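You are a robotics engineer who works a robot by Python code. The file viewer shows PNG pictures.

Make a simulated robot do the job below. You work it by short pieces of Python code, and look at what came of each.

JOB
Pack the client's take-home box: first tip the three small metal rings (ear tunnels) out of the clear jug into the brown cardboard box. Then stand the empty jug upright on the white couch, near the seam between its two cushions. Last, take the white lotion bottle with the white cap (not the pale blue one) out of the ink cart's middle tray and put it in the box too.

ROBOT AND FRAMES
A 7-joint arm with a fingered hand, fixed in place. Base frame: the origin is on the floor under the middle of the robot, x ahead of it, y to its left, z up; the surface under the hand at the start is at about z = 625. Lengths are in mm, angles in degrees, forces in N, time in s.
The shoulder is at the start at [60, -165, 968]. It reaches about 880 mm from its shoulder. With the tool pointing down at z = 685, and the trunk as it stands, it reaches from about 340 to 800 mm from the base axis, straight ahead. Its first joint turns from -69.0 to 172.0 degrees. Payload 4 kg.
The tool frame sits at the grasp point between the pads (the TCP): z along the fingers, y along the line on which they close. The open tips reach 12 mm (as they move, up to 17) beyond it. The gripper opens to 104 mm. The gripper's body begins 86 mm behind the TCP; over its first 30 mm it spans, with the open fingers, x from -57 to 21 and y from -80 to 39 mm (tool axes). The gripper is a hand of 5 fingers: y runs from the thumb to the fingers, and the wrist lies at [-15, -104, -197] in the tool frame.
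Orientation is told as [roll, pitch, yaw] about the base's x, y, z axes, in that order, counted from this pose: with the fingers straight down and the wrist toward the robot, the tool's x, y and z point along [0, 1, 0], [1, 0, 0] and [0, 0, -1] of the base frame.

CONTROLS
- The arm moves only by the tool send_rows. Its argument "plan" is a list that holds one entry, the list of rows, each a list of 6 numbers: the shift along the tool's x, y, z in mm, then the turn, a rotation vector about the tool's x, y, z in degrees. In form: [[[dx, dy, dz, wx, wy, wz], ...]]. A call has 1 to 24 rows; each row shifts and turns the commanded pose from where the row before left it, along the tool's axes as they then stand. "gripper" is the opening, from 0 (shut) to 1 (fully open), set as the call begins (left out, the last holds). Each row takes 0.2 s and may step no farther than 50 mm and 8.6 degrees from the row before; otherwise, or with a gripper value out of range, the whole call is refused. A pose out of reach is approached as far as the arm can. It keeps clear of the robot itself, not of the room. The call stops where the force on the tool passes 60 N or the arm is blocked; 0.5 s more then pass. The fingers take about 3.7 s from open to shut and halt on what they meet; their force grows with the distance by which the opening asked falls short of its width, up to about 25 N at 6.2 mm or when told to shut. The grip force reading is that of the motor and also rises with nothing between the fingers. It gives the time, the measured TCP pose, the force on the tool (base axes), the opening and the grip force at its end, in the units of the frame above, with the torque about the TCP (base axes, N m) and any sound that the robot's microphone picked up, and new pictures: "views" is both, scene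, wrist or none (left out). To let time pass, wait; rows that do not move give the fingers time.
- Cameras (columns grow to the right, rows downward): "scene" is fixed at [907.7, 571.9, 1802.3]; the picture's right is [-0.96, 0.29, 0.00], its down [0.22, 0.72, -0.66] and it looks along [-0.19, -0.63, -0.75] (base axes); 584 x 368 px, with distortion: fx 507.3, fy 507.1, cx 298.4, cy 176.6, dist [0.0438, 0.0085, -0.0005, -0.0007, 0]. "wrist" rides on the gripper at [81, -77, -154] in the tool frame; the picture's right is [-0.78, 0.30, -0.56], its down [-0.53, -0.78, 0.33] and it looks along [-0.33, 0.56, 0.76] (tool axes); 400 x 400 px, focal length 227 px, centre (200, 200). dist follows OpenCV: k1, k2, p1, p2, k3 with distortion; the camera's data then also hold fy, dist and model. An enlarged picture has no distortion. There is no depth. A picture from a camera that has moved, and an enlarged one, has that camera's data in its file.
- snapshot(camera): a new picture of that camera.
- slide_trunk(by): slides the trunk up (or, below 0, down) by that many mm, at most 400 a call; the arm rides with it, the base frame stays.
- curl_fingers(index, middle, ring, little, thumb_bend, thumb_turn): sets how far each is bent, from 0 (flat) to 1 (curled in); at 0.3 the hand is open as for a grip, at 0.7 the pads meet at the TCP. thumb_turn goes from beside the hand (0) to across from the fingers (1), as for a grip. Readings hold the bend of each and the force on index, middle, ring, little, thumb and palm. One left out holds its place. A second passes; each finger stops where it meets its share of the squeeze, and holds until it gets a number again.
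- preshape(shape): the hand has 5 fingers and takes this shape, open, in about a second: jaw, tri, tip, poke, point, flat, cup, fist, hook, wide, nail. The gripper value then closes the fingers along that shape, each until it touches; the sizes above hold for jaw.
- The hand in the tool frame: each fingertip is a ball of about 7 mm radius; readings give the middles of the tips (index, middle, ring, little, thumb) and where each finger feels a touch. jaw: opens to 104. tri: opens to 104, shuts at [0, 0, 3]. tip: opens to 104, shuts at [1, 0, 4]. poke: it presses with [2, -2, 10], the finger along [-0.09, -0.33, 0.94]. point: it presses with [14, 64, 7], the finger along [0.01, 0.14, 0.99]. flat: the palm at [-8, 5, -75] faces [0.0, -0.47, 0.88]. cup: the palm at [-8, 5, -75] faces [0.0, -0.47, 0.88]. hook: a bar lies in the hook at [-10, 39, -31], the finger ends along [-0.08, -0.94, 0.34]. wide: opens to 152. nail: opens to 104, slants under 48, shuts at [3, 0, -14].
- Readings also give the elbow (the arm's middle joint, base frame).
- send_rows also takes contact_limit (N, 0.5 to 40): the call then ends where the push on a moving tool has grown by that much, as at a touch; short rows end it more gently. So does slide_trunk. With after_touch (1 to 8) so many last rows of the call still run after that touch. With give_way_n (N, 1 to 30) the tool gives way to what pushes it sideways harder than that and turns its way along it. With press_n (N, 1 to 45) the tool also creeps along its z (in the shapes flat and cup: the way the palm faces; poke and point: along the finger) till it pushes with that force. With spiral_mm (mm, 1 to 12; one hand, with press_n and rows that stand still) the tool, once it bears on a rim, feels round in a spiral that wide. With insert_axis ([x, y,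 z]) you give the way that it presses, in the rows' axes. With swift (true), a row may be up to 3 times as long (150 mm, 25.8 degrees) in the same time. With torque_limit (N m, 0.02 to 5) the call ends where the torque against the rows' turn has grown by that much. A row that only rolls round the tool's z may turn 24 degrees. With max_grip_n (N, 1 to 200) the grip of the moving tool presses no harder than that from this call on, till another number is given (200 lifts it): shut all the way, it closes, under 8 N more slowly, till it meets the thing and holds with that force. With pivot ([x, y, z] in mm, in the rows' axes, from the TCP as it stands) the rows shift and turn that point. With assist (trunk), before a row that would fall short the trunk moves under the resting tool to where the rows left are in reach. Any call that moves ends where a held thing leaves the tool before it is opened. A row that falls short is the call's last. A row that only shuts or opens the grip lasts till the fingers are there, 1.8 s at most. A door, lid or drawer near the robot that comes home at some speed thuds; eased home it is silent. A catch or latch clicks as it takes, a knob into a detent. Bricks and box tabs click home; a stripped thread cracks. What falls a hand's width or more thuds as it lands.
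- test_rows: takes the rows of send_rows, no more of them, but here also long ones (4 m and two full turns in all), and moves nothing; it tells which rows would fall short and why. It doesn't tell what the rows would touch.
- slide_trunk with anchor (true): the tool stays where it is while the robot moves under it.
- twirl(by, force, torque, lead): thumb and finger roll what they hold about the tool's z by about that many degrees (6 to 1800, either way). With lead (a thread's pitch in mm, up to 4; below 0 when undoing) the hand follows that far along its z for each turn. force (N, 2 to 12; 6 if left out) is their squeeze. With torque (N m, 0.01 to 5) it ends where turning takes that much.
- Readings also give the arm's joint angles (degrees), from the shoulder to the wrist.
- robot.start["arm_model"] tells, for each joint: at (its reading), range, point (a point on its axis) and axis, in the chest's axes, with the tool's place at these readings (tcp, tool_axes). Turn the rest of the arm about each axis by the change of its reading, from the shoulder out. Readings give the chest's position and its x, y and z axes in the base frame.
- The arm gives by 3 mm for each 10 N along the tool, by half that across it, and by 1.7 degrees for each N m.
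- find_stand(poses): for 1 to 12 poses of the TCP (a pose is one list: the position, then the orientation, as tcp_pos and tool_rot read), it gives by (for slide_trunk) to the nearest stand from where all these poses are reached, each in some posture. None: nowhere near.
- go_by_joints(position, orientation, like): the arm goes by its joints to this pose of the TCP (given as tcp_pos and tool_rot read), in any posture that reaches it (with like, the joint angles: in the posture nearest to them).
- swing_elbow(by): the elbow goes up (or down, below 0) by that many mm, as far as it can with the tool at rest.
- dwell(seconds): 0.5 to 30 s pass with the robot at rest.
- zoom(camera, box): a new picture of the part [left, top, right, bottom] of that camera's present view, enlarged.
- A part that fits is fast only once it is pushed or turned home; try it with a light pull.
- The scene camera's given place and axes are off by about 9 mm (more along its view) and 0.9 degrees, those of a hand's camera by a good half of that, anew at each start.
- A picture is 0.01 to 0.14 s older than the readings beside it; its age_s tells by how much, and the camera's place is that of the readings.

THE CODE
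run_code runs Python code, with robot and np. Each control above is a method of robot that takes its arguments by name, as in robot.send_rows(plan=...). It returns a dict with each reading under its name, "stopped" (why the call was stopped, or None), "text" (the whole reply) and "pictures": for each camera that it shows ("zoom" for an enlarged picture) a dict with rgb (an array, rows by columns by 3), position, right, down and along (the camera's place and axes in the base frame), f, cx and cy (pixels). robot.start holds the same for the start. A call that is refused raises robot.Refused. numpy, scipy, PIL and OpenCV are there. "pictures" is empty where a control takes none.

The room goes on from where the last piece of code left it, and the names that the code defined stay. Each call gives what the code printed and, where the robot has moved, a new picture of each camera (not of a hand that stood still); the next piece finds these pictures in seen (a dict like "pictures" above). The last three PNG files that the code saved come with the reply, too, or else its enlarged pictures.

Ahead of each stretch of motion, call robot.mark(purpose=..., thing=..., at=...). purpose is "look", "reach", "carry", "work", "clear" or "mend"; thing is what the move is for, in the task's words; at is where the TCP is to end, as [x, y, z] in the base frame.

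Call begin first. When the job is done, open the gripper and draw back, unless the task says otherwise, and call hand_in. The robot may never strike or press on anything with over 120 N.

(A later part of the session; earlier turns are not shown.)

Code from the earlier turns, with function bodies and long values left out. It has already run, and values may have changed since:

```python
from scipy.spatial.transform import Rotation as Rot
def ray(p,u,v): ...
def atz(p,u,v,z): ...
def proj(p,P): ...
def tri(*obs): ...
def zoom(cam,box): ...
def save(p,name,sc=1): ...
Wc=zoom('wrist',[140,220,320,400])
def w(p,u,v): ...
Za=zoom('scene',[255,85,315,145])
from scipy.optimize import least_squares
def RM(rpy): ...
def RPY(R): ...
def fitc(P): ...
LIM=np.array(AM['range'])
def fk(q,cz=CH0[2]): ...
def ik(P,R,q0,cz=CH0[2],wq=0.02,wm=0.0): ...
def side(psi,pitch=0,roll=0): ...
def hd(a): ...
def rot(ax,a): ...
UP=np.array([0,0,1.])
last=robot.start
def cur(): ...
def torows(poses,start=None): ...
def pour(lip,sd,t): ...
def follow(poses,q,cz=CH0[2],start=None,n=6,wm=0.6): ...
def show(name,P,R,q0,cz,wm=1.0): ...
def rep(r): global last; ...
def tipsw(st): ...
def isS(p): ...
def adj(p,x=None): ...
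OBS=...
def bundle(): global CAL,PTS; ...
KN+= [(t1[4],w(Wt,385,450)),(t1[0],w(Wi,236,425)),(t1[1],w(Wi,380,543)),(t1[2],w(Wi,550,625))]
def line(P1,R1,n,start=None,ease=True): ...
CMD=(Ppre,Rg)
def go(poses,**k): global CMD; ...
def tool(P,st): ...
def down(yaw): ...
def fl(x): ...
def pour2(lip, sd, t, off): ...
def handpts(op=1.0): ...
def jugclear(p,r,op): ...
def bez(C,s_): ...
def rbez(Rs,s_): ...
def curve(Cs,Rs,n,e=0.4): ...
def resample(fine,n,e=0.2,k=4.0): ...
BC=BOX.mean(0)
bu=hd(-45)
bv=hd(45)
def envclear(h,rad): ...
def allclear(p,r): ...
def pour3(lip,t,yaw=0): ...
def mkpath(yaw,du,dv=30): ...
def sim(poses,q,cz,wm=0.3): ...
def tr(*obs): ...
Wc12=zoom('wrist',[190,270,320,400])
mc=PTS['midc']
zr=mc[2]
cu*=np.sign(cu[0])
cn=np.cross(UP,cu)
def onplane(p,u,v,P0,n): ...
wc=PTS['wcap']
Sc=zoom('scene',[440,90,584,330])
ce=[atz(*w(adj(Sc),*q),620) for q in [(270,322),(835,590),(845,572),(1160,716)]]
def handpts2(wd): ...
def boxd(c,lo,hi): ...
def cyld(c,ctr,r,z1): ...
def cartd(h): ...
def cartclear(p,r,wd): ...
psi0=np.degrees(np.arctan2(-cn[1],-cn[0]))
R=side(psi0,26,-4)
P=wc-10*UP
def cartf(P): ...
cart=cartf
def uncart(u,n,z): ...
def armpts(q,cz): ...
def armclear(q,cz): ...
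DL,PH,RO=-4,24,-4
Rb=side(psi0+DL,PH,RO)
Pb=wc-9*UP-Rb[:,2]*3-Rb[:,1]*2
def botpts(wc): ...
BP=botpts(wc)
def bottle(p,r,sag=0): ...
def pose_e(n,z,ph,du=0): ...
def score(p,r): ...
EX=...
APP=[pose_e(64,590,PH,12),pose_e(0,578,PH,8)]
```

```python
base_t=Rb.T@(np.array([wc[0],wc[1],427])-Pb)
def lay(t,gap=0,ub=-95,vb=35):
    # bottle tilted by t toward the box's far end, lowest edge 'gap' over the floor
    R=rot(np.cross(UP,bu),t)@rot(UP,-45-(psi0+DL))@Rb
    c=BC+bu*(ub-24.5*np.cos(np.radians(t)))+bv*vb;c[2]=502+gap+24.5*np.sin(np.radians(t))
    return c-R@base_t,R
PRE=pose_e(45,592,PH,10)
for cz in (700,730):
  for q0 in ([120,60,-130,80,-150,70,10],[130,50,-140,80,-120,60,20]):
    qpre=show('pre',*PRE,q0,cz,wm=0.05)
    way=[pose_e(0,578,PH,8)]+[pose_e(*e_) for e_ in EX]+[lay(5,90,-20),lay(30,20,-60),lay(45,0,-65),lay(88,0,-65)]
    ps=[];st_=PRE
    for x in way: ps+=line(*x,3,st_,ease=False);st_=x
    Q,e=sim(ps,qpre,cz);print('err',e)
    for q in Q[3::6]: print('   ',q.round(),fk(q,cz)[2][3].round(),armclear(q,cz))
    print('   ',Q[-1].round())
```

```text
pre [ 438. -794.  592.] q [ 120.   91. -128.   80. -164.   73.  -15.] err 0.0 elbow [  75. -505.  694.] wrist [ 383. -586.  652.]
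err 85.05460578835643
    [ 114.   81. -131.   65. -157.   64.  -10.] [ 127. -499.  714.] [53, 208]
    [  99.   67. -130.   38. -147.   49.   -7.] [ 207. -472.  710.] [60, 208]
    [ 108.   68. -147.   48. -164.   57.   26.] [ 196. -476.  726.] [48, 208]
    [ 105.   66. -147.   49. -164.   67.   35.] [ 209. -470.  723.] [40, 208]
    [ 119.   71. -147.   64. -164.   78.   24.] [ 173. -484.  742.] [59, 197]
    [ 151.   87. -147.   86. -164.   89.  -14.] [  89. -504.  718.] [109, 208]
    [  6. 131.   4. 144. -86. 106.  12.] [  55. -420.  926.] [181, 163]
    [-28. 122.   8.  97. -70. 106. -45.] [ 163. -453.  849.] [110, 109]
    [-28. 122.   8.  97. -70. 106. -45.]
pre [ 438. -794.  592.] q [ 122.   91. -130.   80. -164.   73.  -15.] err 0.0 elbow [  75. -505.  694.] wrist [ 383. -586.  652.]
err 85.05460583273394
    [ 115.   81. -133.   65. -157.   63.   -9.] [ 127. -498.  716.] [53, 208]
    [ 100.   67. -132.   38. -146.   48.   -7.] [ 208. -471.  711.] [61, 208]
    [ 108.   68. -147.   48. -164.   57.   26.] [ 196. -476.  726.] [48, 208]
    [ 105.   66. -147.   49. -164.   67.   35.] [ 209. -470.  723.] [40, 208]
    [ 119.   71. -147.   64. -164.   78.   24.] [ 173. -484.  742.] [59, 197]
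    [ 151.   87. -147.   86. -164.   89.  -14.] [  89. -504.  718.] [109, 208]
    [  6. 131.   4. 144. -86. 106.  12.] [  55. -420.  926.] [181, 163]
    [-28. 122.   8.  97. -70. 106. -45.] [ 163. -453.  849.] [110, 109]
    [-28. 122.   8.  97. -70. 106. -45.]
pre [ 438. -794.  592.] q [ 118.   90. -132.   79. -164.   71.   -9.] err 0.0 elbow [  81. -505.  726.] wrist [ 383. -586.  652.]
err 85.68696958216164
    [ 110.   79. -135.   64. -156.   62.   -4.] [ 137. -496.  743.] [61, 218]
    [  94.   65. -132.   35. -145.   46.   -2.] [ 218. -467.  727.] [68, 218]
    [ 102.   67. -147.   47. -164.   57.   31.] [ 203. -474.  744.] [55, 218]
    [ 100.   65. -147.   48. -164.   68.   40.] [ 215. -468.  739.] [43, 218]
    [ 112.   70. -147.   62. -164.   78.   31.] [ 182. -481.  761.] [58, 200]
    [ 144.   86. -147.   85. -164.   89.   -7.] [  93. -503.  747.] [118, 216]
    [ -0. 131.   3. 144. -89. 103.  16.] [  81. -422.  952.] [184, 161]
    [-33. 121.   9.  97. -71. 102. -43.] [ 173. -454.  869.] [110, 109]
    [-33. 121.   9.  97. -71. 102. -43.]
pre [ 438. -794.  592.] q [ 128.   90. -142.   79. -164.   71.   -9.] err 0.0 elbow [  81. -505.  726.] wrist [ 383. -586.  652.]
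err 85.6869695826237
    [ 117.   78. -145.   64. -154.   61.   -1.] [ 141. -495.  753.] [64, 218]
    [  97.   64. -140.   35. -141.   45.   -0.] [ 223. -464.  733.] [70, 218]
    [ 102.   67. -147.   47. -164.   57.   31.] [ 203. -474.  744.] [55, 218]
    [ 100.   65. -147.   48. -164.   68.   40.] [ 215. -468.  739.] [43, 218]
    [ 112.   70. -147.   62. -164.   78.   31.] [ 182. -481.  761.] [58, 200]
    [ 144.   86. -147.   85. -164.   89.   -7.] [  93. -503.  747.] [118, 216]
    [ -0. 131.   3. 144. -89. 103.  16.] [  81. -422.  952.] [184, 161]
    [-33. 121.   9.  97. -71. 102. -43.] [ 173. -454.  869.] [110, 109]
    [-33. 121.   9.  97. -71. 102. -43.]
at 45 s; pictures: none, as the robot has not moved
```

```python
def ik_e(P,R,q0,cz,ez):
    def f(q):
        p,r,pts=fk(q,cz);return np.r_[p-P,Rot.from_matrix(r@R.T).as_rotvec()*300,pts[3][2]-ez]
    r=least_squares(f,q0,bounds=(LIM[:,0],LIM[:,1]));return r.x,np.linalg.norm(r.fun)
for cz in (690,720):
  for ez,q0 in ((110,[40,110,-50,80,-135,70,20]),(170,[50,120,-50,80,-120,60,30]),(170,[50,120,-50,80,60,-60,-150])):
    qpre,e=ik_e(*PRE,q0,cz,cz+ez);print(cz,ez,qpre.round(),round(e,1))
    Q,e=sim(ps,qpre,cz);print('err',round(e,1),'min',Q.min(0).round(),'max',Q.max(0).round(),'clear',np.min([armclear(q,cz) for q in Q],0))
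    for q in Q[[6,21,33,36,39,42,45]]: print('   ',q.round(),fk(q,cz)[2][3].round(),armclear(q,cz))
```

```text
690 110 [ -19.  112.  -17.   80. -145.   62.    7.] 0.0
err 39.6 min [ -66.  112.  -42.   41. -156.   39.  -46.] max [ 14. 147.  11. 144. -68. 106.  56.] clear [ 18 109]
    [ -66.  123.    1.   42. -119.   39.    4.] [ 237. -450.  747.] [68, 205]
    [ -52.  123.  -13.   64. -154.   65.   55.] [ 216. -451.  787.] [41, 205]
    [ -15.  139.  -42.  100. -146.   61.   46.] [ 137. -399.  925.] [78, 205]
    [  9. 147.  11. 144. -85. 106.  22.] [  33. -347.  977.] [194, 175]
    [  9. 137.   2. 144. -84. 101.  10.] [  42. -398.  938.] [179, 163]
    [  5. 131.  -3. 134. -82. 100.  -4.] [  61. -422.  913.] [171, 157]
    [-27. 124.   6.  97. -68. 105. -46.] [ 164. -445.  853.] [110, 109]
690 170 [ -35.  132.  -30.   80. -130.   47.   27.] 0.0
err 39.6 min [ -66.  123.  -42.   41. -156.   37.  -46.] max [ 14. 147.  11. 144. -68. 106.  56.] clear [ 18 109]
    [ -66.  123.   -1.   42. -118.   38.    4.] [ 239. -449.  748.] [68, 205]
    [ -52.  123.  -13.   64. -154.   65.   55.] [ 216. -451.  787.] [41, 205]
    [ -15.  139.  -42.  100. -146.   61.   46.] [ 137. -399.  925.] [78, 205]
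    [  9. 147.  11. 144. -85. 106.  22.] [  33. -347.  977.] [194, 175]
    [  9. 137.   2. 144. -84. 101.  10.] [  42. -398.  938.] [179, 163]
    [  5. 131.  -3. 134. -82. 100.  -4.] [  61. -422.  913.] [171, 157]
    [-27. 124.   6.  97. -68. 105. -46.] [ 164. -445.  853.] [110, 109]
690 170 [ -35.  132.  -30.   80.   50.  -47. -153.] 0.0
err 163.2 min [ -66.  111.  -44.   41.   29. -115. -172.] max [  14.  147.   40.  144.  109.  -36. -119.] clear [18 51]
    [ -66.  126.   -7.   43.   65.  -36. -172.] [ 248. -442.  752.] [68, 205]
    [ -54.  127.  -18.   64.   31.  -63. -121.] [ 234. -439.  793.] [43, 205]
    [ -20.  143.  -44.  100.   35.  -57. -128.] [ 162. -382.  932.] [78, 205]
    [   9.  147.   11.  144.   95. -106. -158.] [  33. -347.  977.] [194, 175]
    [   9.  137.    2.  144.   96. -101. -170.] [  42. -398.  937.] [180, 163]
    [  -5.  118.   12.  137.   95. -115. -172.] [  93. -463.  851.] [160, 134]
    [ -45.  111.   40.  121.  109. -115. -172.] [ 165. -479.  771.] [111, 51]
720 110 [ -28.  114.  -16.   79. -144.   60.   14.] 0.0
err 51.7 min [ -66.  114.  -40.   45. -160.   39.  -45.] max [  6. 147.  11. 144. -69. 105.  55.] clear [ 18 109]
    [ -66.  122.    0.   46. -124.   39.   10.] [ 233. -453.  775.] [78, 214]
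    [ -58.  120.   -5.   62. -158.   67.   54.] [ 214. -460.  792.] [42, 214]
    [ -15.  134.  -40.  100. -150.   65.   46.] [ 134. -420.  933.] [78, 214]
    [  1. 147.  11. 144. -86. 105.  29.] [  73. -347. 1008.] [210, 170]
    [  2. 136.   1. 144. -87.  98.  14.] [  70. -400.  966.] [183, 162]
    [  1. 130.  -4. 136. -86.  96.   0.] [  78. -425.  939.] [171, 157]
    [-31. 124.   6.  97. -69. 101. -45.] [ 174. -447.  873.] [110, 109]
720 170 [ -44.  138.  -35.   80. -129.   41.   39.] 9.1
err 51.7 min [ -66.  119.  -40.   45. -160.   35.  -45.] max [  6. 147.  11. 144. -69. 105.  55.] clear [ 18 109]
    [ -66.  122.   -0.   46. -124.   39.   10.] [ 233. -453.  775.] [78, 214]
    [ -58.  120.   -5.   62. -158.   67.   54.] [ 214. -460.  792.] [42, 214]
    [ -15.  134.  -40.  100. -150.   65.   46.] [ 134. -420.  933.] [78, 214]
    [  1. 147.  11. 144. -86. 105.  29.] [  73. -347. 1008.] [210, 170]
    [  2. 136.   1. 144. -87.  98.  14.] [  70. -400.  966.] [183, 162]
    [  1. 130.  -4. 136. -86.  96.   0.] [  78. -425.  939.] [171, 157]
    [-31. 124.   6.  97. -69. 101. -45.] [ 174. -447.  873.] [110, 109]
720 170 [ -44.  138.  -35.   80.   51.  -41. -141.] 9.1
err 158.7 min [ -66.  109.  -40.   45.   20. -115. -172.] max [   6.  147.   45.  144.  105.  -35. -125.] clear [18 55]
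    [ -66.  122.   -0.   46.   56.  -39. -170.] [ 233. -453.  775.] [79, 214]
    [ -58.  120.   -5.   62.   22.  -67. -126.] [ 214. -460.  792.] [42, 214]
    [ -15.  133.  -40.  100.   30.  -65. -134.] [ 133. -421.  933.] [78, 214]
    [   1.  147.   11.  144.   94. -105. -151.] [  73. -347. 1008.] [210, 170]
    [   2.  136.    1.  144.   93.  -99. -166.] [  70. -401.  965.] [183, 162]
    [  -7.  115.    9.  138.   90. -114. -172.] [  96. -471.  864.] [164, 141]
    [ -54.  109.   45.  120.  105. -115. -172.] [ 169. -481.  782.] [117, 55]
at 45 s; pictures: none, as the robot has not moved
```

```python
PRE=pose_e(50,592,PH,10)
way=[pose_e(0,578,PH,8)]+[pose_e(*e_) for e_ in EX[:-1]]+[pose_e(125,710,14,7),lay(25,100,130),lay(45,25,-50),lay(50,0,-60),lay(88,0,-60)]
ps=[];st_=PRE
for x in way: ps+=line(*x,3,st_,ease=False);st_=x
for cz in (640,665):
    qpre,e=ik_e(*PRE,[-30,125,-25,80,-135,55,20],cz,cz+165);print(cz,qpre.round(),round(e,1))
    Q,e=sim(ps,qpre,cz);print('err',round(e,1),'min',Q.min(0).round(),'max',Q.max(0).round(),'clear',[armclear(q,cz)[0] for q in Q])
    for q in Q[[6,21,27,30,33,36,39,42]]: print('   ',q.round(),fk(q,cz)[2][3].round(),armclear(q,cz))
J2=np.array([779,-305,0.])
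Pout=CMD[0]+[-55,10,85]
qo,e=ik(Pout,CMD[1],np.array(last['joint angles']),968,wq=.1);print(qo)
for s_ in np.linspace(0,1,15):
    q=qo+(qpre-qo)*s_;p,r,pts=fk(q,968);H=handpts(.3)
    ln=(PRE[0]+UP*303-Pout);ln/=np.linalg.norm(ln)
    print(round(s_,2),p.round(),pts[3].round(),[float(v) for v in jugclear(p,r,.3)],envclear(H[:,:3]@r.T+p,H[:,3]),np.linalg.norm(np.cross(p-Pout,ln)).round())
```

```text
640 [ -16.  123.  -25.   82. -135.   57.    9.] 0.0
err 0.3 min [ -64.  121.  -42.   37. -158.   40.  -53.] max [ 10. 147.   4. 126. -61. 104.  48.] clear [46, 53, 62, 67, 65, 61, 50, 55, 60, 64, 63, 62, 61, 58, 55, 52, 48, 45, 41, 39, 37, 35, 32, 30, 29, 24, 20, 18, 21, 27, 36, 60, 87, 114, 166, 173, 173, 173, 173, 173, 173, 173, 171, 160, 139, 110]
    [ -64.  123.    4.   37. -114.   40.   -7.] [ 238. -448.  704.] [50, 198]
    [ -41.  122.  -14.   66. -157.   64.   46.] [ 189. -457.  760.] [35, 198]
    [ -23.  125.  -28.   83. -157.   69.   47.] [ 150. -448.  806.] [18, 198]
    [ -13.  131.  -35.   92. -152.   66.   42.] [ 125. -428.  846.] [36, 198]
    [  -3.  143.  -42.  100. -135.   54.   25.] [  88. -378.  904.] [114, 198]
    [  2. 147.  -6. 106. -89.  87. -22.] [  70. -352.  925.] [173, 198]
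    [ 10. 146.  -5. 126. -72.  94. -19.] [  33. -356.  920.] [173, 177]
    [  6. 143.  -6. 125. -72.  93. -20.] [  50. -369.  912.] [171, 157]
665 [ -22.  125.  -26.   82. -135.   55.   15.] 0.0
err 4.5 min [ -66.  123.  -44.   38. -155.   38.  -51.] max [  7. 147.   0. 128. -61. 101.  54.] clear [46, 53, 62, 71, 71, 67, 59, 62, 66, 70, 70, 69, 67, 64, 61, 57, 53, 50, 47, 45, 43, 39, 37, 35, 30, 24, 20, 18, 21, 27, 36, 60, 87, 114, 166, 182, 182, 182, 182, 182, 182, 179, 171, 160, 139, 110]
    [ -66.  124.    0.   39. -114.   38.   -2.] [ 242. -447.  724.] [59, 201]
    [ -47.  124.  -15.   66. -154.   64.   53.] [ 210. -449.  778.] [39, 201]
    [ -30.  127.  -28.   82. -155.   68.   54.] [ 175. -441.  828.] [18, 201]
    [ -20.  133.  -36.   92. -151.   65.   49.] [ 152. -421.  870.] [36, 201]
    [  -9.  145.  -44.  101. -137.   52.   34.] [ 117. -370.  931.] [114, 201]
    [  1. 147.  -7. 108. -90.  85. -18.] [  75. -352.  949.] [182, 201]
    [  7. 146.  -7. 128. -74.  90. -16.] [  43. -357.  945.] [182, 177]
    [  4. 143.  -8. 128. -74.  89. -16.] [  62. -371.  936.] [171, 157]
[ 94.1  39.1 -90.5  80.3  47.2 -90.   60.2]
0.0 [ 678. -263.  821.] [ 336. -364.  987.] [41.0, 91.0, 90.0] [382, 179, 236, 806] 0.0
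0.07 [ 701. -327.  791.] [ 313. -392.  950.] [12.0, 24.0, 83.0] [345, 144, 173, 771] 60.0
0.14 [ 709. -395.  769.] [ 283. -418.  921.] [31.0, 25.0, 108.0] [314, 119, 120, 746] 106.0
0.21 [ 701. -461.  756.] [ 248. -441.  901.] [69.0, 60.0, 150.0] [293, 104, 80, 730] 135.0
0.29 [ 683. -519.  750.] [ 210. -461.  891.] [108.0, 95.0, 199.0] [233, 97, 55, 723] 150.0
0.36 [ 658. -565.  749.] [ 172. -477.  891.] [154.0, 141.0, 246.0] [161, 96, 45, 690] 152.0
0.43 [ 628. -599.  748.] [ 137. -490.  902.] [202.0, 189.0, 280.0] [119, 143, 47, 670] 149.0
0.5 [ 596. -624.  743.] [ 107. -499.  921.] [235.0, 222.0, 317.0] [119, 158, 56, 668] 145.0
0.57 [ 561. -645.  735.] [  83. -504.  948.] [270.0, 256.0, 365.0] [138, 189, 66, 687] 146.0
0.64 [ 522. -668.  727.] [  69. -505.  981.] [320.0, 308.0, 421.0] [179, 218, 73, 681] 151.0
0.71 [ 481. -696.  726.] [  65. -502. 1016.] [380.0, 368.0, 480.0] [180, 268, 79, 680] 154.0
0.79 [ 443. -730.  741.] [  72. -495. 1052.] [445.0, 433.0, 513.0] [183, 331, 81, 695] 147.0
0.86 [ 417. -763.  775.] [  88. -484. 1085.] [460.0, 453.0, 503.0] [218, 397, 76, 725] 120.0
0.93 [ 412. -787.  829.] [ 114. -468. 1113.] [446.0, 438.0, 480.0] [282, 415, 68, 779] 69.0
1.0 [ 435. -791.  895.] [ 148. -450. 1133.] [417.0, 410.0, 444.0] [343, 399, 91, 853] 0.0
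at 45 s; pictures: none, as the robot has not moved
```

```python
CZ=640
for Po in ([620,-270,850],[580,-300,850],[560,-330,840]):
  for n_,z_,ez in ((60,600,165),(60,600,135),(90,610,150)):
    PRE=pose_e(n_,z_,PH,10)
    qpre,e=ik_e(*PRE,[-30,125,-25,80,-135,55,20],CZ,CZ+ez)
    qo,e=ik(np.array(Po),CMD[1],np.array(last['joint angles']),968,wq=.1,wm=.3)
    out=[]
    for s_ in np.linspace(0,1,25):
        q=qo+(qpre-qo)*s_;p,r,pts=fk(q,968);H=handpts(.3)
        ln=(PRE[0]+UP*(968-CZ)-Po);ln/=np.linalg.norm(ln)
        out.append([p[2],*jugclear(p,r,.3),*envclear(H[:,:3]@r.T+p,H[:,3]),-np.linalg.norm(np.cross(p-Po,ln))])
    print(Po,n_,z_,ez,qo.round(),qpre.round(),np.min(out,0).round())
```

```text
[620, -270, 850] 60 600 165 [ 97.  47. -89.  95.  49. -97.  63.] [ -11.  122.  -26.   84. -136.   60.    7.] [ 780.   64.   64.  103.  179.  150.   78.  733. -136.]
[620, -270, 850] 60 600 135 [ 97.  47. -89.  95.  49. -97.  63.] [  -5.  115.  -23.   84. -142.   65.   -0.] [ 788.   70.   74.   89.  199.  160.   72.  737. -140.]
[620, -270, 850] 90 610 150 [ 97.  47. -89.  95.  49. -97.  63.] [   5.  118.  -31.   92. -142.   67.    1.] [ 793.   74.   81.   86.  207.  171.  100.  744. -143.]
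[580, -300, 850] 60 600 165 [ 97.  55. -88. 104.  50. -98.  63.] [ -11.  122.  -26.   84. -136.   60.    7.] [ 793.   99.   99.  139.  197.  178.   81.  744. -125.]
[580, -300, 850] 60 600 135 [ 97.  55. -88. 104.  50. -98.  63.] [  -5.  115.  -23.   84. -142.   65.   -0.] [ 800.  100.  102.  126.  216.  186.   75.  748. -137.]
[580, -300, 850] 90 610 150 [ 97.  55. -88. 104.  50. -98.  63.] [   5.  118.  -31.   92. -142.   67.    1.] [ 804.  102.  107.  125.  213.  194.  103.  754. -141.]
[560, -330, 840] 60 600 165 [ 96.  61. -88. 108.  49. -96.  62.] [ -11.  122.  -26.   84. -136.   60.    7.] [ 799.  122.  121.  168.  205.  189.   83.  750. -116.]
[560, -330, 840] 60 600 135 [ 96.  61. -88. 108.  49. -96.  62.] [  -5.  115.  -23.   84. -142.   65.   -0.] [ 806.  121.  120.  156.  224.  195.   76.  754. -132.]
[560, -330, 840] 90 610 150 [ 96.  61. -88. 108.  49. -96.  62.] [   5.  118.  -31.   92. -142.   67.    1.] [ 809.  122.  122.  154.  216.  196.  105.  759. -137.]
at 45 s; pictures: none, as the robot has not moved
```

```python
Po=np.array([580,-310,838.])
P0,R0_=CMD
ps=curve([P0,P0+[2,5,85],P0+[-15,10,110],Po],[R0_,rot(hd(0),8)@rot(UP,8)@R0_],12,0.5)
print([[float(v) for v in jugclear(*x,.3)] for x in ps])
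robot.mark(purpose='clear',thing='empty jug',at=Po.tolist())
go([CMD]*3,gripper=0.29)
if last['gripper_width']>30: go(ps)
Sj13=zoom('scene',[205,150,325,250]);save(Sj13,'b.png',2)
Wj13=robot.snapshot(camera='wrist')['pictures']['wrist'];st13=last
```

```text
[[14.0, 38.0, 85.0], [18.0, 44.0, 73.0], [19.0, 53.0, 63.0], [24.0, 60.0, 56.0], [32.0, 67.0, 54.0], [40.0, 74.0, 59.0], [47.0, 81.0, 70.0], [54.0, 89.0, 85.0], [66.0, 99.0, 105.0], [82.0, 112.0, 127.0], [100.0, 127.0, 151.0], [117.0, 141.0, 171.0]]
stopped None | time_s 47.4 | tcp_pos [731.0, -272.2, 736.6] | tool_rot [-18.4, -5.3, -25.4] | ft_force [-0.6, 0.1, -0.3] | moment [0.02, 0.02, -0.01] | gripper_width 42.4 | finger_force 0.0 | finger forces [0.0, 0.0, 0.0, 0.1, 0.1, 0.0] | fingertips [[6.1, 29.5, 3.9], [-10.6, 28.6, 4.2], [-26.6, 29.6, 0.5], [-41.7, 32.1, -11.8], [-0.4, -30.1, 3.1]] | joint angles [86.7, 31.7, -92.8, 63.7, 43.5, -77.8, 59.4] | elbow [358.9, -329.3, 952.8] | chest position [3.3, -2.5, 969.1] | {'mean force': [0.15, -0.07, -0.04], "joints allow a turn about the tool's z of": [50.0, -80.0]}
stopped None | time_s 50.2 | tcp_pos [579.5, -309.9, 839.6] | tool_rot [-10.8, -2.9, -17.8] | ft_force [0.6, 0.4, -0.2] | moment [-0.03, 0.06, -0.01] | gripper_width 42.4 | finger_force 0.0 | finger forces [0.0, 0.1, 0.0, 0.0, 0.1, 0.1] | fingertips [[6.1, 29.5, 3.9], [-10.6, 28.6, 4.2], [-26.6, 29.6, 0.5], [-41.7, 32.1, -11.8], [-0.4, -30.1, 3.1]] | joint angles [93.6, 62.5, -84.2, 106.3, 54.4, -86.5, 56.9] | elbow [232.9, -455.5, 985.9] | chest position [1.9, -4.0, 972.3] | {"joints allow a turn about the tool's z of": [140.0, -170.0]}
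at 50 s; pictures: scene, wrist, b.png
```

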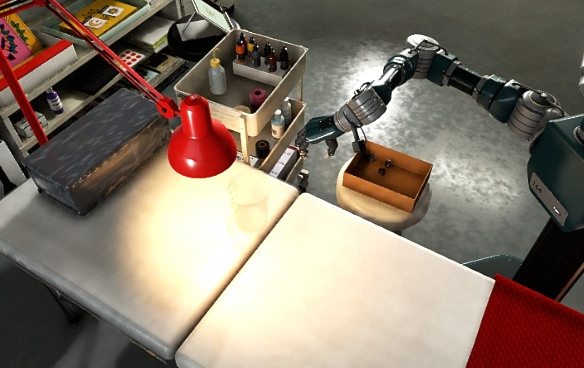

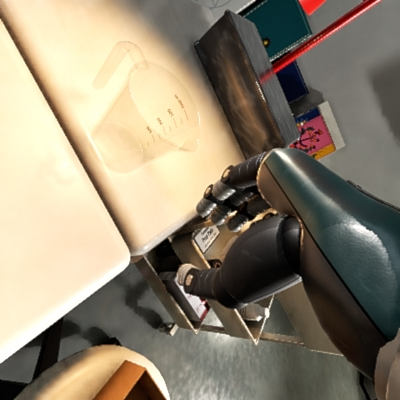

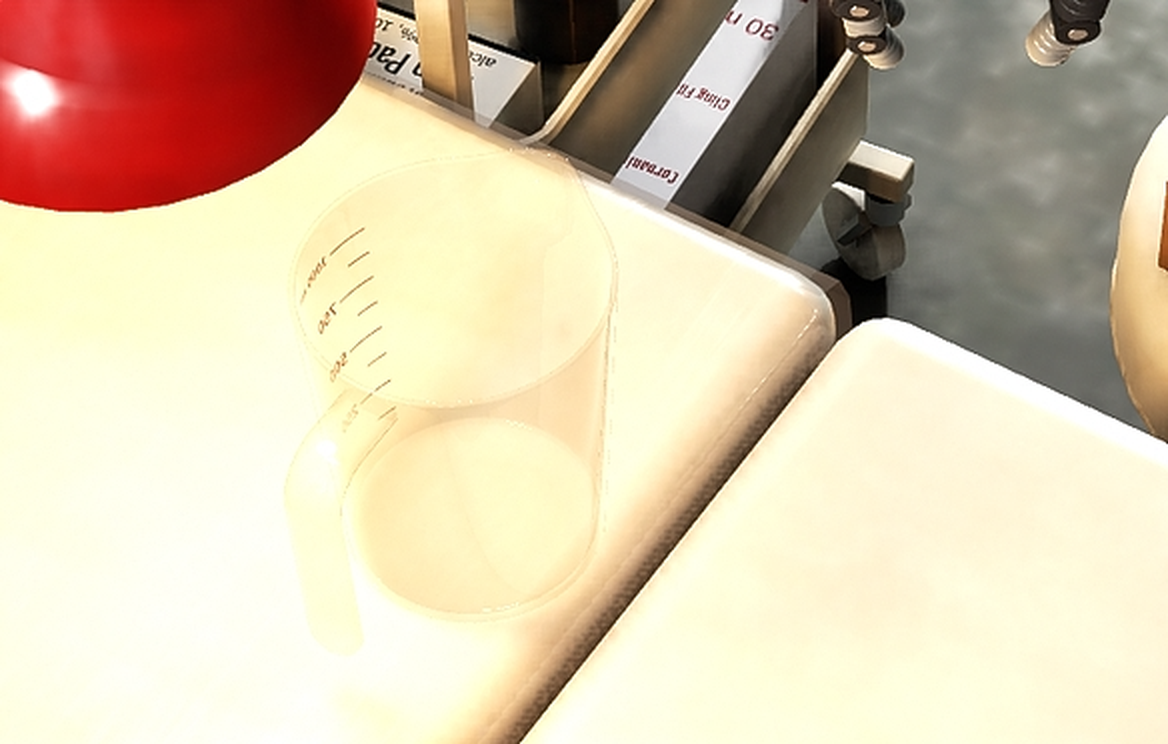

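```python
PRE=pose_e(72,603,PH,10);cz=last['chest position'][2];CZ=642
qpre,e=ik_e(*PRE,[-30,125,-25,80,-135,55,20],CZ,CZ+152)
qo=np.array(last['joint angles']);out=[]
for s_ in np.linspace(0,1,25):
    q=qo+(qpre-qo)*s_;p,r,pts=fk(q,cz);H=handpts(.3)
    out.append([p[2],*jugclear(p,r,.3),*envclear(H[:,:3]@r.T+p,H[:,3])])
print(qpre,np.min(out,0))
if np.min(out,0)[1:].min()>50:
    robot.mark(purpose='reach',thing='white lotion bottle with the white cap',at=Pb.round().tolist())
    rep(robot.go_by_joints(position=(PRE[0]+UP*(cz-CZ)).tolist(),orientation=RPY(PRE[1]).tolist(),like=qpre.tolist()))
    q=np.array(last['joint angles']);print(armclear(q,CZ),cart(cur()[0]))
    Wc14=zoom('wrist',[0,0,400,400]);st14=last;save(Wc14,'a.png',2)
```

```text
[  -3.6  118.4  -27.5   87.6 -140.    63.9    3.5] [804.7 106.  109.  144.  220.  196.   92.  756. ]
stopped None | time_s 55.2 | tcp_pos [418.0, -776.0, 933.7] | tool_rot [65.8, -3.8, -134.8] | ft_force [-0.2, -0.4, -0.1] | moment [0.02, -0.02, 0.02] | gripper_width 42.4 | finger_force 0.1 | finger forces [0.1, 0.0, 0.1, 0.0, 0.0, 0.1] | fingertips [[6.1, 29.5, 3.9], [-10.6, 28.6, 4.2], [-26.6, 29.6, 0.5], [-41.7, 32.1, -11.8], [-0.4, -30.1, 3.1]] | joint angles [-2.5, 119.2, -27.7, 88.6, -139.6, 64.6, 2.9] | elbow [83.9, -465.4, 1126.5] | chest position [1.4, -3.8, 968.0] | {}
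[52, 198] [ 71.6  72.2 933.7]
at 55 s; pictures: scene, wrist, a.png
```

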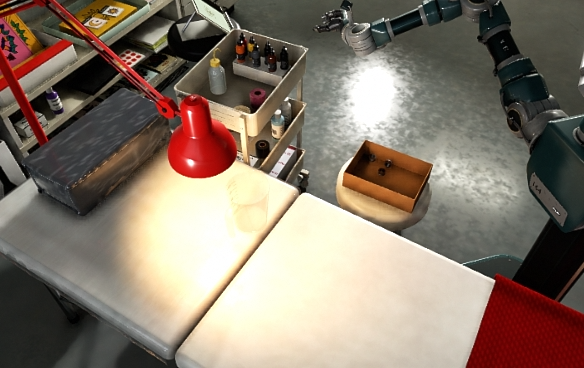

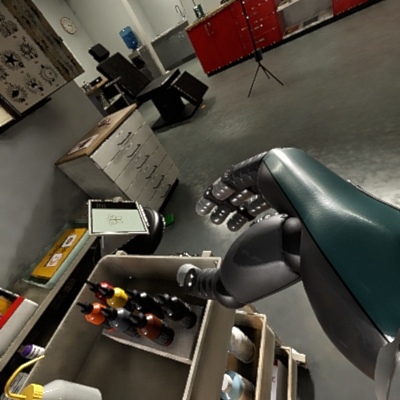

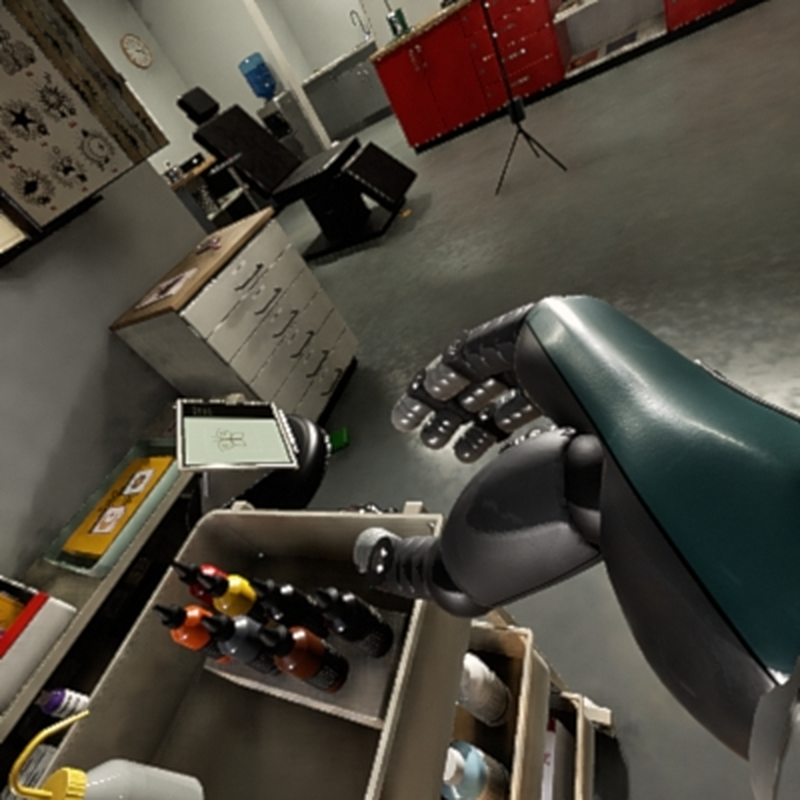

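```python
rep(robot.slide_trunk(by=-328));CMD=cur();st15=last;print(cart(CMD[0]))
W15=robot.snapshot(camera='wrist')['pictures']['wrist'];print(proj(adj(W15),[wc,PTS['bcap'],mc]))
Wc15=zoom('wrist',[110,160,330,380]);save(Wc15,'a.png',2)
Sc15=zoom('scene',[265,60,375,150]);save(Sc15,'b.png',2)
print(proj(adj(Sc15),tipsw(st15))*2,proj(adj(Wc15),[wc,PTS['bcap'],mc])*2)
```

```text
stopped None | time_s 59.6 | tcp_pos [417.4, -775.1, 606.6] | tool_rot [65.8, -3.7, -134.8] | ft_force [1.0, -0.2, -0.3] | moment [-0.01, -0.01, 0.01] | gripper_width 42.4 | finger_force 0.1 | finger forces [0.1, 0.0, 0.0, 0.1, 0.1, 0.0] | fingertips [[6.1, 29.5, 3.9], [-10.6, 28.6, 4.2], [-26.6, 29.6, 0.5], [-41.7, 32.1, -11.8], [-0.4, -30.1, 3.1]] | joint angles [-2.1, 119.0, -27.8, 88.4, -139.7, 64.5, 2.5] | elbow [81.8, -467.8, 796.7] | chest position [2.4, -2.8, 639.5] | {}
[ 71.8  73.2 606.6]
[[127.3 252.3]
 [ 96.6 319.4]
 [200.4 231.8]]
[[577.1 297.2]
 [589.  328.5]
 [609.4 355.4]
 [646.1 378.3]
 [523.  392. ]] [[ 62.7 335.6]
 [-48.6 579.7]
 [328.5 261.1]]
at 60 s; pictures: scene, wrist, a.png, b.png
```

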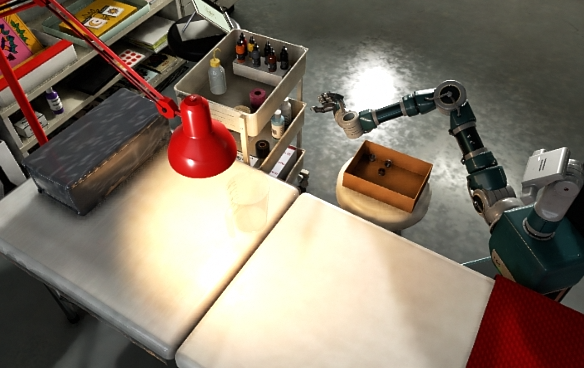

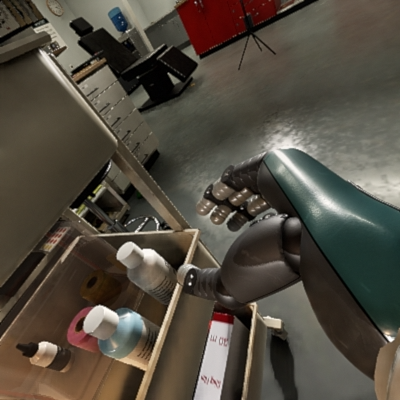

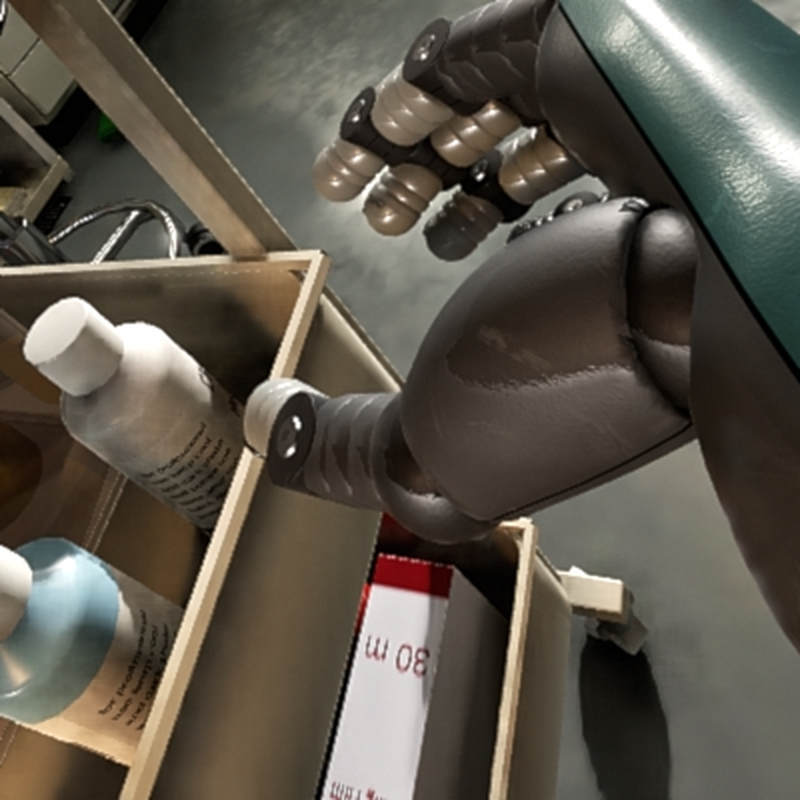

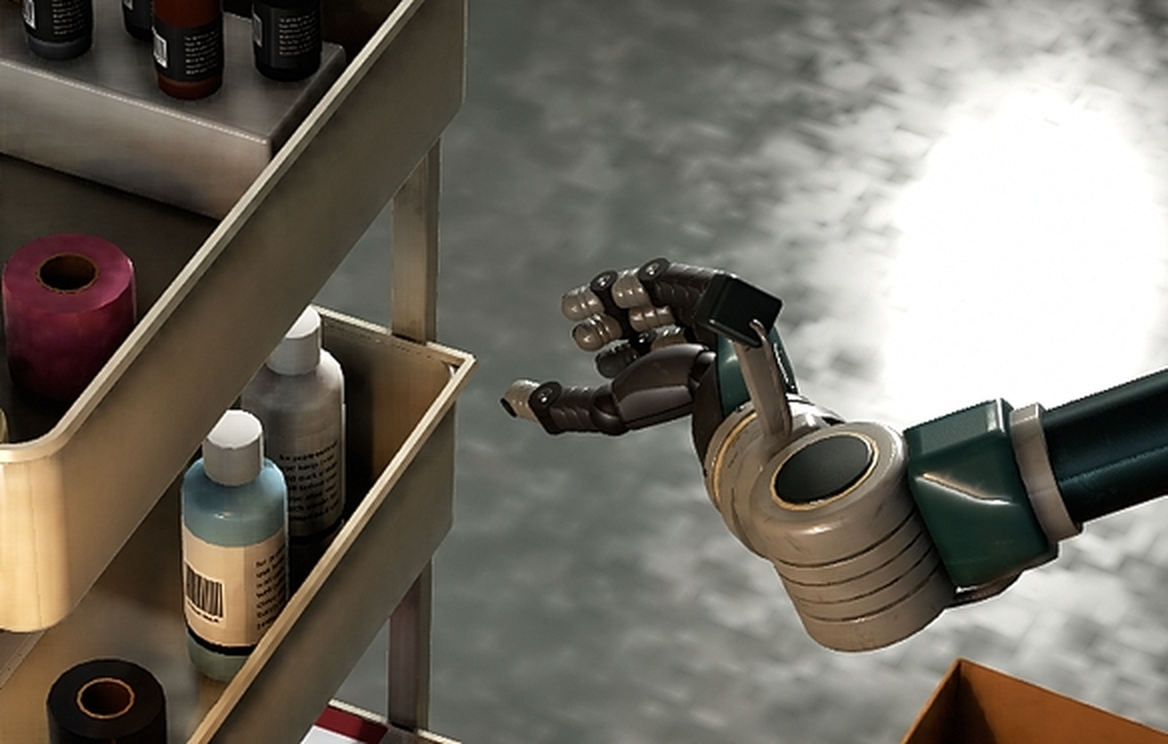

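```python
t15=tipsw(st15)
KN+=[(t15[0],w(Sc15,577,305)),(t15[1],w(Sc15,588,335)),(t15[4],w(Sc15,521,399)),(t15[0],w(Wc15,338,176)),(t15[1],w(Wc15,389,210)),(t15[2],w(Wc15,450,236))]
OBS['wcap'].append(w(Wc15,53,331));OBS['midc'].append(w(Wc15,325,253));OBS['lowc'].append(w(Wc15,531,521))
Wd15=zoom('wrist',[20,120,250,350]);save(Wd15,'a.png',2)
OBS['bcap'].append((W15,93.5,319))
mc_old=mc.copy();wc_old=wc.copy()
bundle()
print(cart(PTS['wcap']),cart(PTS['midc']),cart(PTS['bcap']))
for n,a,b in [('idxPIP',w(Sc15,653,268),w(Wc15,425,47)),('idxDIP',w(Sc15,603,281),w(Wc15,357,112)),('thIP',w(Sc15,545,397),w(Wc15,290,437))]:
    P,e=tr(a,b);print(n,tool(P,st15),e)
```

```text
cal [4.63, 5.72, -19.56, 0.41, 0.19, -0.53, -1.86, 0.29, 5.85, -0.68, 0.34, 0.07] cost 16.63198091484211
ringA (array([ 802.9, -294.8,  643.8]), [0.3, 0.3, 0.4])
ringB (array([ 765.1, -305.4,  643.7]), [0.2, 0.4, 0.5])
ringC (array([ 792.5, -333.4,  643.4]), [0.5, 0.8, 0.3])
spout (array([ 767.9, -380.3,  770.8]), [0.1, 0.4, 0.3])
hend (array([ 810.6, -221.7,  657.4]), [0.9, 0.5, 1.3])
wcap (array([ 512.4, -877.1,  566.7]), [1.1, 0.6, 2.2, 0.3, 1.0, 0.5])
bcap (array([ 558.1, -811.7,  566.8]), [0.5, 1.3, 0.5, 1.2, 0.3])
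midc (array([ 422.6, -878.3,  522. ]), [0.4, 1.8, 2.5, 1.2, 2.0, 0.7])
lowc (array([ 423.5, -879.8,  262. ]), [3.1, 0.8, 3.7, 0.6])
boxt (array([ 426.3, -455.3,  568.7]), [0.2, 0.9, 0.7])
boxb (array([ 426.7, -455.7,  499.7]), [0.4, 0.4])
rA2 (array([ 829.7, -272.2,  646.2]), [0.4, 0.4])
rB2 (array([ 795.4, -266.7,  644.7]), [0.8, 0.7, 0.5])
rC2 (array([ 807.8, -304.4,  645.3]), [0.3, 0.3])
box4 (array([ 251.3, -281. ,  570.3]), [0.5, 0.9, 1.4])
tape (array([ 635.3, -752.8,  475.7]), [0.4, 0.7, 1.0])
[ 60.6 -65.7 566.8] [ -1.4  -0.3 521.8] [139.8 -55.4 566.8]
idxPIP [ 16.5  39.4 -36.4] [0.2, 0.2]
idxDIP [ 13.2  36.  -10. ] [0.4, 0.4]
thIP [  6.2 -37.9 -15.8] [0.7, 0.7]
at 60 s; pictures: a.png
```

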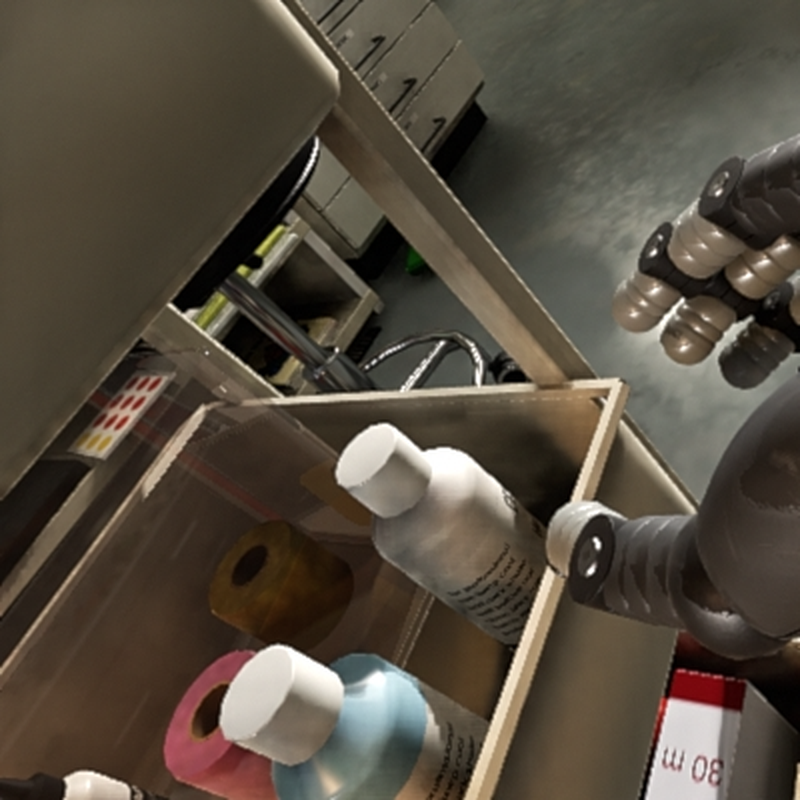

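```python
mc=PTS['midc'].copy();zr=mc[2];wc=PTS['wcap'].copy()
for ob in [(Wd15,330,112),(Wd15,2,497),(Wc12,527,85),(Wc12,798,600),(Wc,798,715),(Za,500,290),(Sc15,320,300)]:
    print([cart(onplane(*ob,mc+n_*cn,cn)).round(1) for n_ in (-3,-8)])
print('rim',[cart(atz(*w(adj(Wc15),u,v),zr)) for u,v in [(122,790),(150,795),(245,450),(264,462),(5,268),(5,279)]])
print('post',[cart(onplane(Wd15,*q,mc,cu)) for q in [(318,135),(335,105),(535,383),(570,380)]])
print('bottle',cart(wc))
Pb=wc-10*UP-Rb[:,2]*3-Rb[:,1]*1.5;BP=botpts(wc)+3.7*UP;cb=cart(Pb);print(cb,cartclear(Pb,Rb,43))
app=curve([CMD[0],pose_e(0,585,PH,8)[0],pose_e(-50,578,PH,3)[0],pose_e(-56,567,PH,1.5)[0]],[CMD[1],Rb],9,0.5)
for x in app: print(cart(x[0]),{k:v for k,v in cartclear(*x,43).items() if v[0]<20})
EX=[(cb[1],cb[2],24,0),(-62,584,21,3),(-56,610,11,6),(-46,632,1,7),(-28,645,-6,7),(-3,650,-8,7),(22,656,-8,7),(50,670,-6,7),(80,688,1,7),(125,714,14,7)]
for e_ in EX: print(e_,score(*pose_e(*e_)))
allp=app+[pose_e(*e_) for e_ in EX]
Q,e=sim(allp,np.array(last['joint angles']),640);print(e,Q[[9,10,14,16]].round())
print(robot.test_rows(plan=[torows(allp+[lay(25,100,130),lay(45,25,-50),lay(88,0,-60)],CMD)])['text'])
```

```text
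[array([ 21.3,  -3. , 675.7]), array([ 17.3,  -8. , 674. ])]
[array([136.2,  -3. , 675.9]), array([135.5,  -8. , 674.2])]
[array([378.4,  -3. , 675.5]), array([372.2,  -8. , 672.7])]
[array([ 63.7,  -3. , 677.7]), array([ 52.2,  -8. , 675. ])]
[array([ 61.5,  -3. , 677.7]), array([ 56.8,  -8. , 673.5])]
[array([232.4,  -3. , 673.1]), array([223.1,  -8. , 664.1])]
[array([156.2,  -3. , 669.9]), array([146.3,  -8. , 660.9])]
rim [array([169.9,  -3.7, 521.8]), array([168.6,   5.5, 521.8]), array([ 78.3,  -3.8, 521.8]), array([ 81.5,   5.3, 521.8]), array([  -0.2, -192.4,  521.8]), array([   6.6, -186.8,  521.8])]
post [array([  0. , -42. , 660.6]), array([  0. , -25.6, 668.2]), array([  0. , -43.8, 523.8]), array([  0. , -24.7, 524.7])]
bottle [ 62.1 -65.4 566.8]
[ 63.8 -62.8 558. ] {'rim': (4.7, 'lit'), 'end': (14.5, 'lit'), 'post': (9.6, 'mid'), 'top': (24.5, 'cam'), 'blue': (20.5, 'th'), 'clearbox': (63.3, 'th')}
[ 72.9  57.9 602.1] {}
[ 72.2  37.4 596.5] {}
[ 71.2  14.9 590.8] {}
[ 69.9  -6.8 585.3] {}
[ 68.6 -25.4 580.5] {'rim': (19.8, 'lit'), 'post': (19.6, 'mid')}
[ 67.3 -39.6 576.2] {'rim': (14.6, 'lit'), 'post': (16.0, 'mid')}
[ 66.3 -49.  572.5] {'rim': (13.2, 'lit'), 'post': (13.4, 'mid')}
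[ 65.6 -54.  569.3] {'rim': (12.3, 'lit'), 'post': (11.6, 'mid')}
[ 65.3 -56.  567. ] {'rim': (10.5, 'lit'), 'post': (11.1, 'mid')}
(np.float64(-62.75160758974149), np.float64(557.9677865628782), 24, 0) ({'rim': (3.9, 'lit'), 'post': (13.9, 'mid')}, [('blue', 30.4), ('blue', 30.4), ('blue', 30.4)])
(-62, 584, 21, 3) ({'post': (17.0, 'mid')}, [('blue', 27.8), ('blue', 27.6), ('blue', 27.4)])
(-56, 610, 11, 6) ({}, [('blue', 27.5), ('blue', 25.6), ('blue', 23.9)])
(-46, 632, 1, 7) ({}, [('clearbox', 19.4), ('blue', 26.2), ('rim', 17.2)])
(-28, 645, -6, 7) ({'top': (15.0, 'idx')}, [('top', 15.1), ('top', 17.5), ('rim', 0.0)])
(-3, 650, -8, 7) ({'top': (10.4, 'idx')}, [('top', 9.8), ('top', 12.2), ('rim', 0.0)])
(22, 656, -8, 7) ({'top': (17.9, 'idx')}, [('top', 15.4), ('rim', 5.9), ('rim', 5.9)])
(50, 670, -6, 7) ({}, [('top', 22.4), ('rim', 27.7), ('rim', 30.3)])
(80, 688, 1, 7) ({}, [('top', 43.6), ('top', 49.6), ('top', 57.5)])
(125, 714, 14, 7) ({}, [('top', 91.3), ('top', 95.2), ('top', 99.9)])
0.19926363511975775 [[ -59.  121.    7.   41. -121.   43.   -8.]
 [ -64.  122.    9.   37. -118.   42.   -9.]
 [ -48.  119.   -1.   57. -158.   60.   37.]
 [ -29.  117.  -15.   74. -163.   69.   40.]]
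every row is in reach
fingertips at the last pose, as now bent (base frame): [[334.0, -477.0, 525.0], [322.0, -466.0, 532.0], [311.0, -459.0, 541.0], [302.0, -454.0, 558.0], [369.0, -429.0, 530.0]]
at 60 s; pictures: scene, wrist
```

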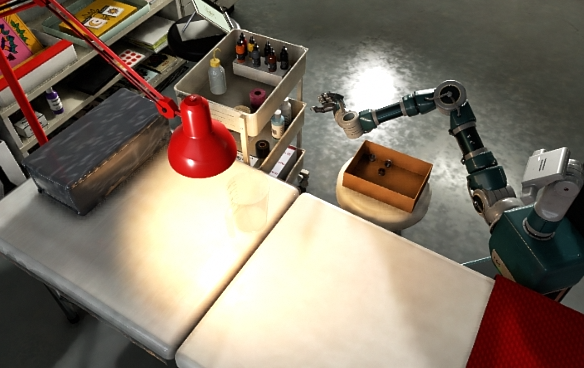

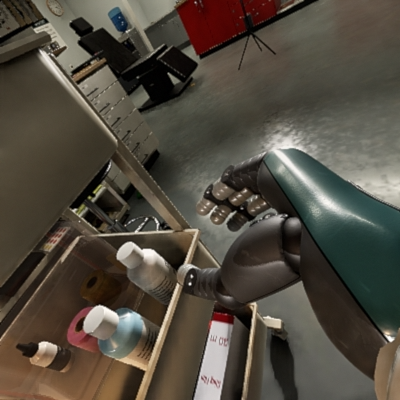

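```python
robot.mark(purpose='reach',thing='white lotion bottle with the white cap',at=Pb.round().tolist())
go(app);st16=last;print(cart(cur()[0]),tool(wc,st16))
Wc16=zoom('wrist',[130,130,320,320]);save(Wc16,'a.png',2)
Sc16=zoom('scene',[265,75,345,140]);save(Sc16,'b.png',2)
print(proj(adj(Sc16),tipsw(st16))*2,proj(adj(Wc16),wc)*2)
```

```text
stopped None | time_s 61.8 | tcp_pos [510.0, -869.2, 566.2] | tool_rot [66.1, -3.4, -134.7] | ft_force [-0.5, -0.7, 0.0] | moment [0.0, 0.01, 0.03] | gripper_width 42.4 | finger_force 0.0 | finger forces [0.0, 0.0, 0.0, 0.1, 0.0, 0.0] | fingertips [[6.1, 29.5, 3.9], [-10.6, 28.6, 4.2], [-26.6, 29.6, 0.5], [-41.7, 32.1, -11.8], [-0.4, -30.1, 3.1]] | joint angles [-57.4, 119.9, 9.2, 42.8, -124.2, 44.8, -7.6] | elbow [217.2, -454.9, 715.5] | chest position [2.9, -2.9, 640.0] | {"joints allow a turn about the tool's z of": [20.0, -50.0]}
[ 66.2 -58.3 566.2] [3.3 3.8 6.5]
[[390.7 219.3]
 [407.9 261.3]
 [436.2 297.5]
 [485.6 328.2]
 [313.5 344.2]] [269.5 443.4]
at 62 s; pictures: scene, wrist, a.png, b.png
```

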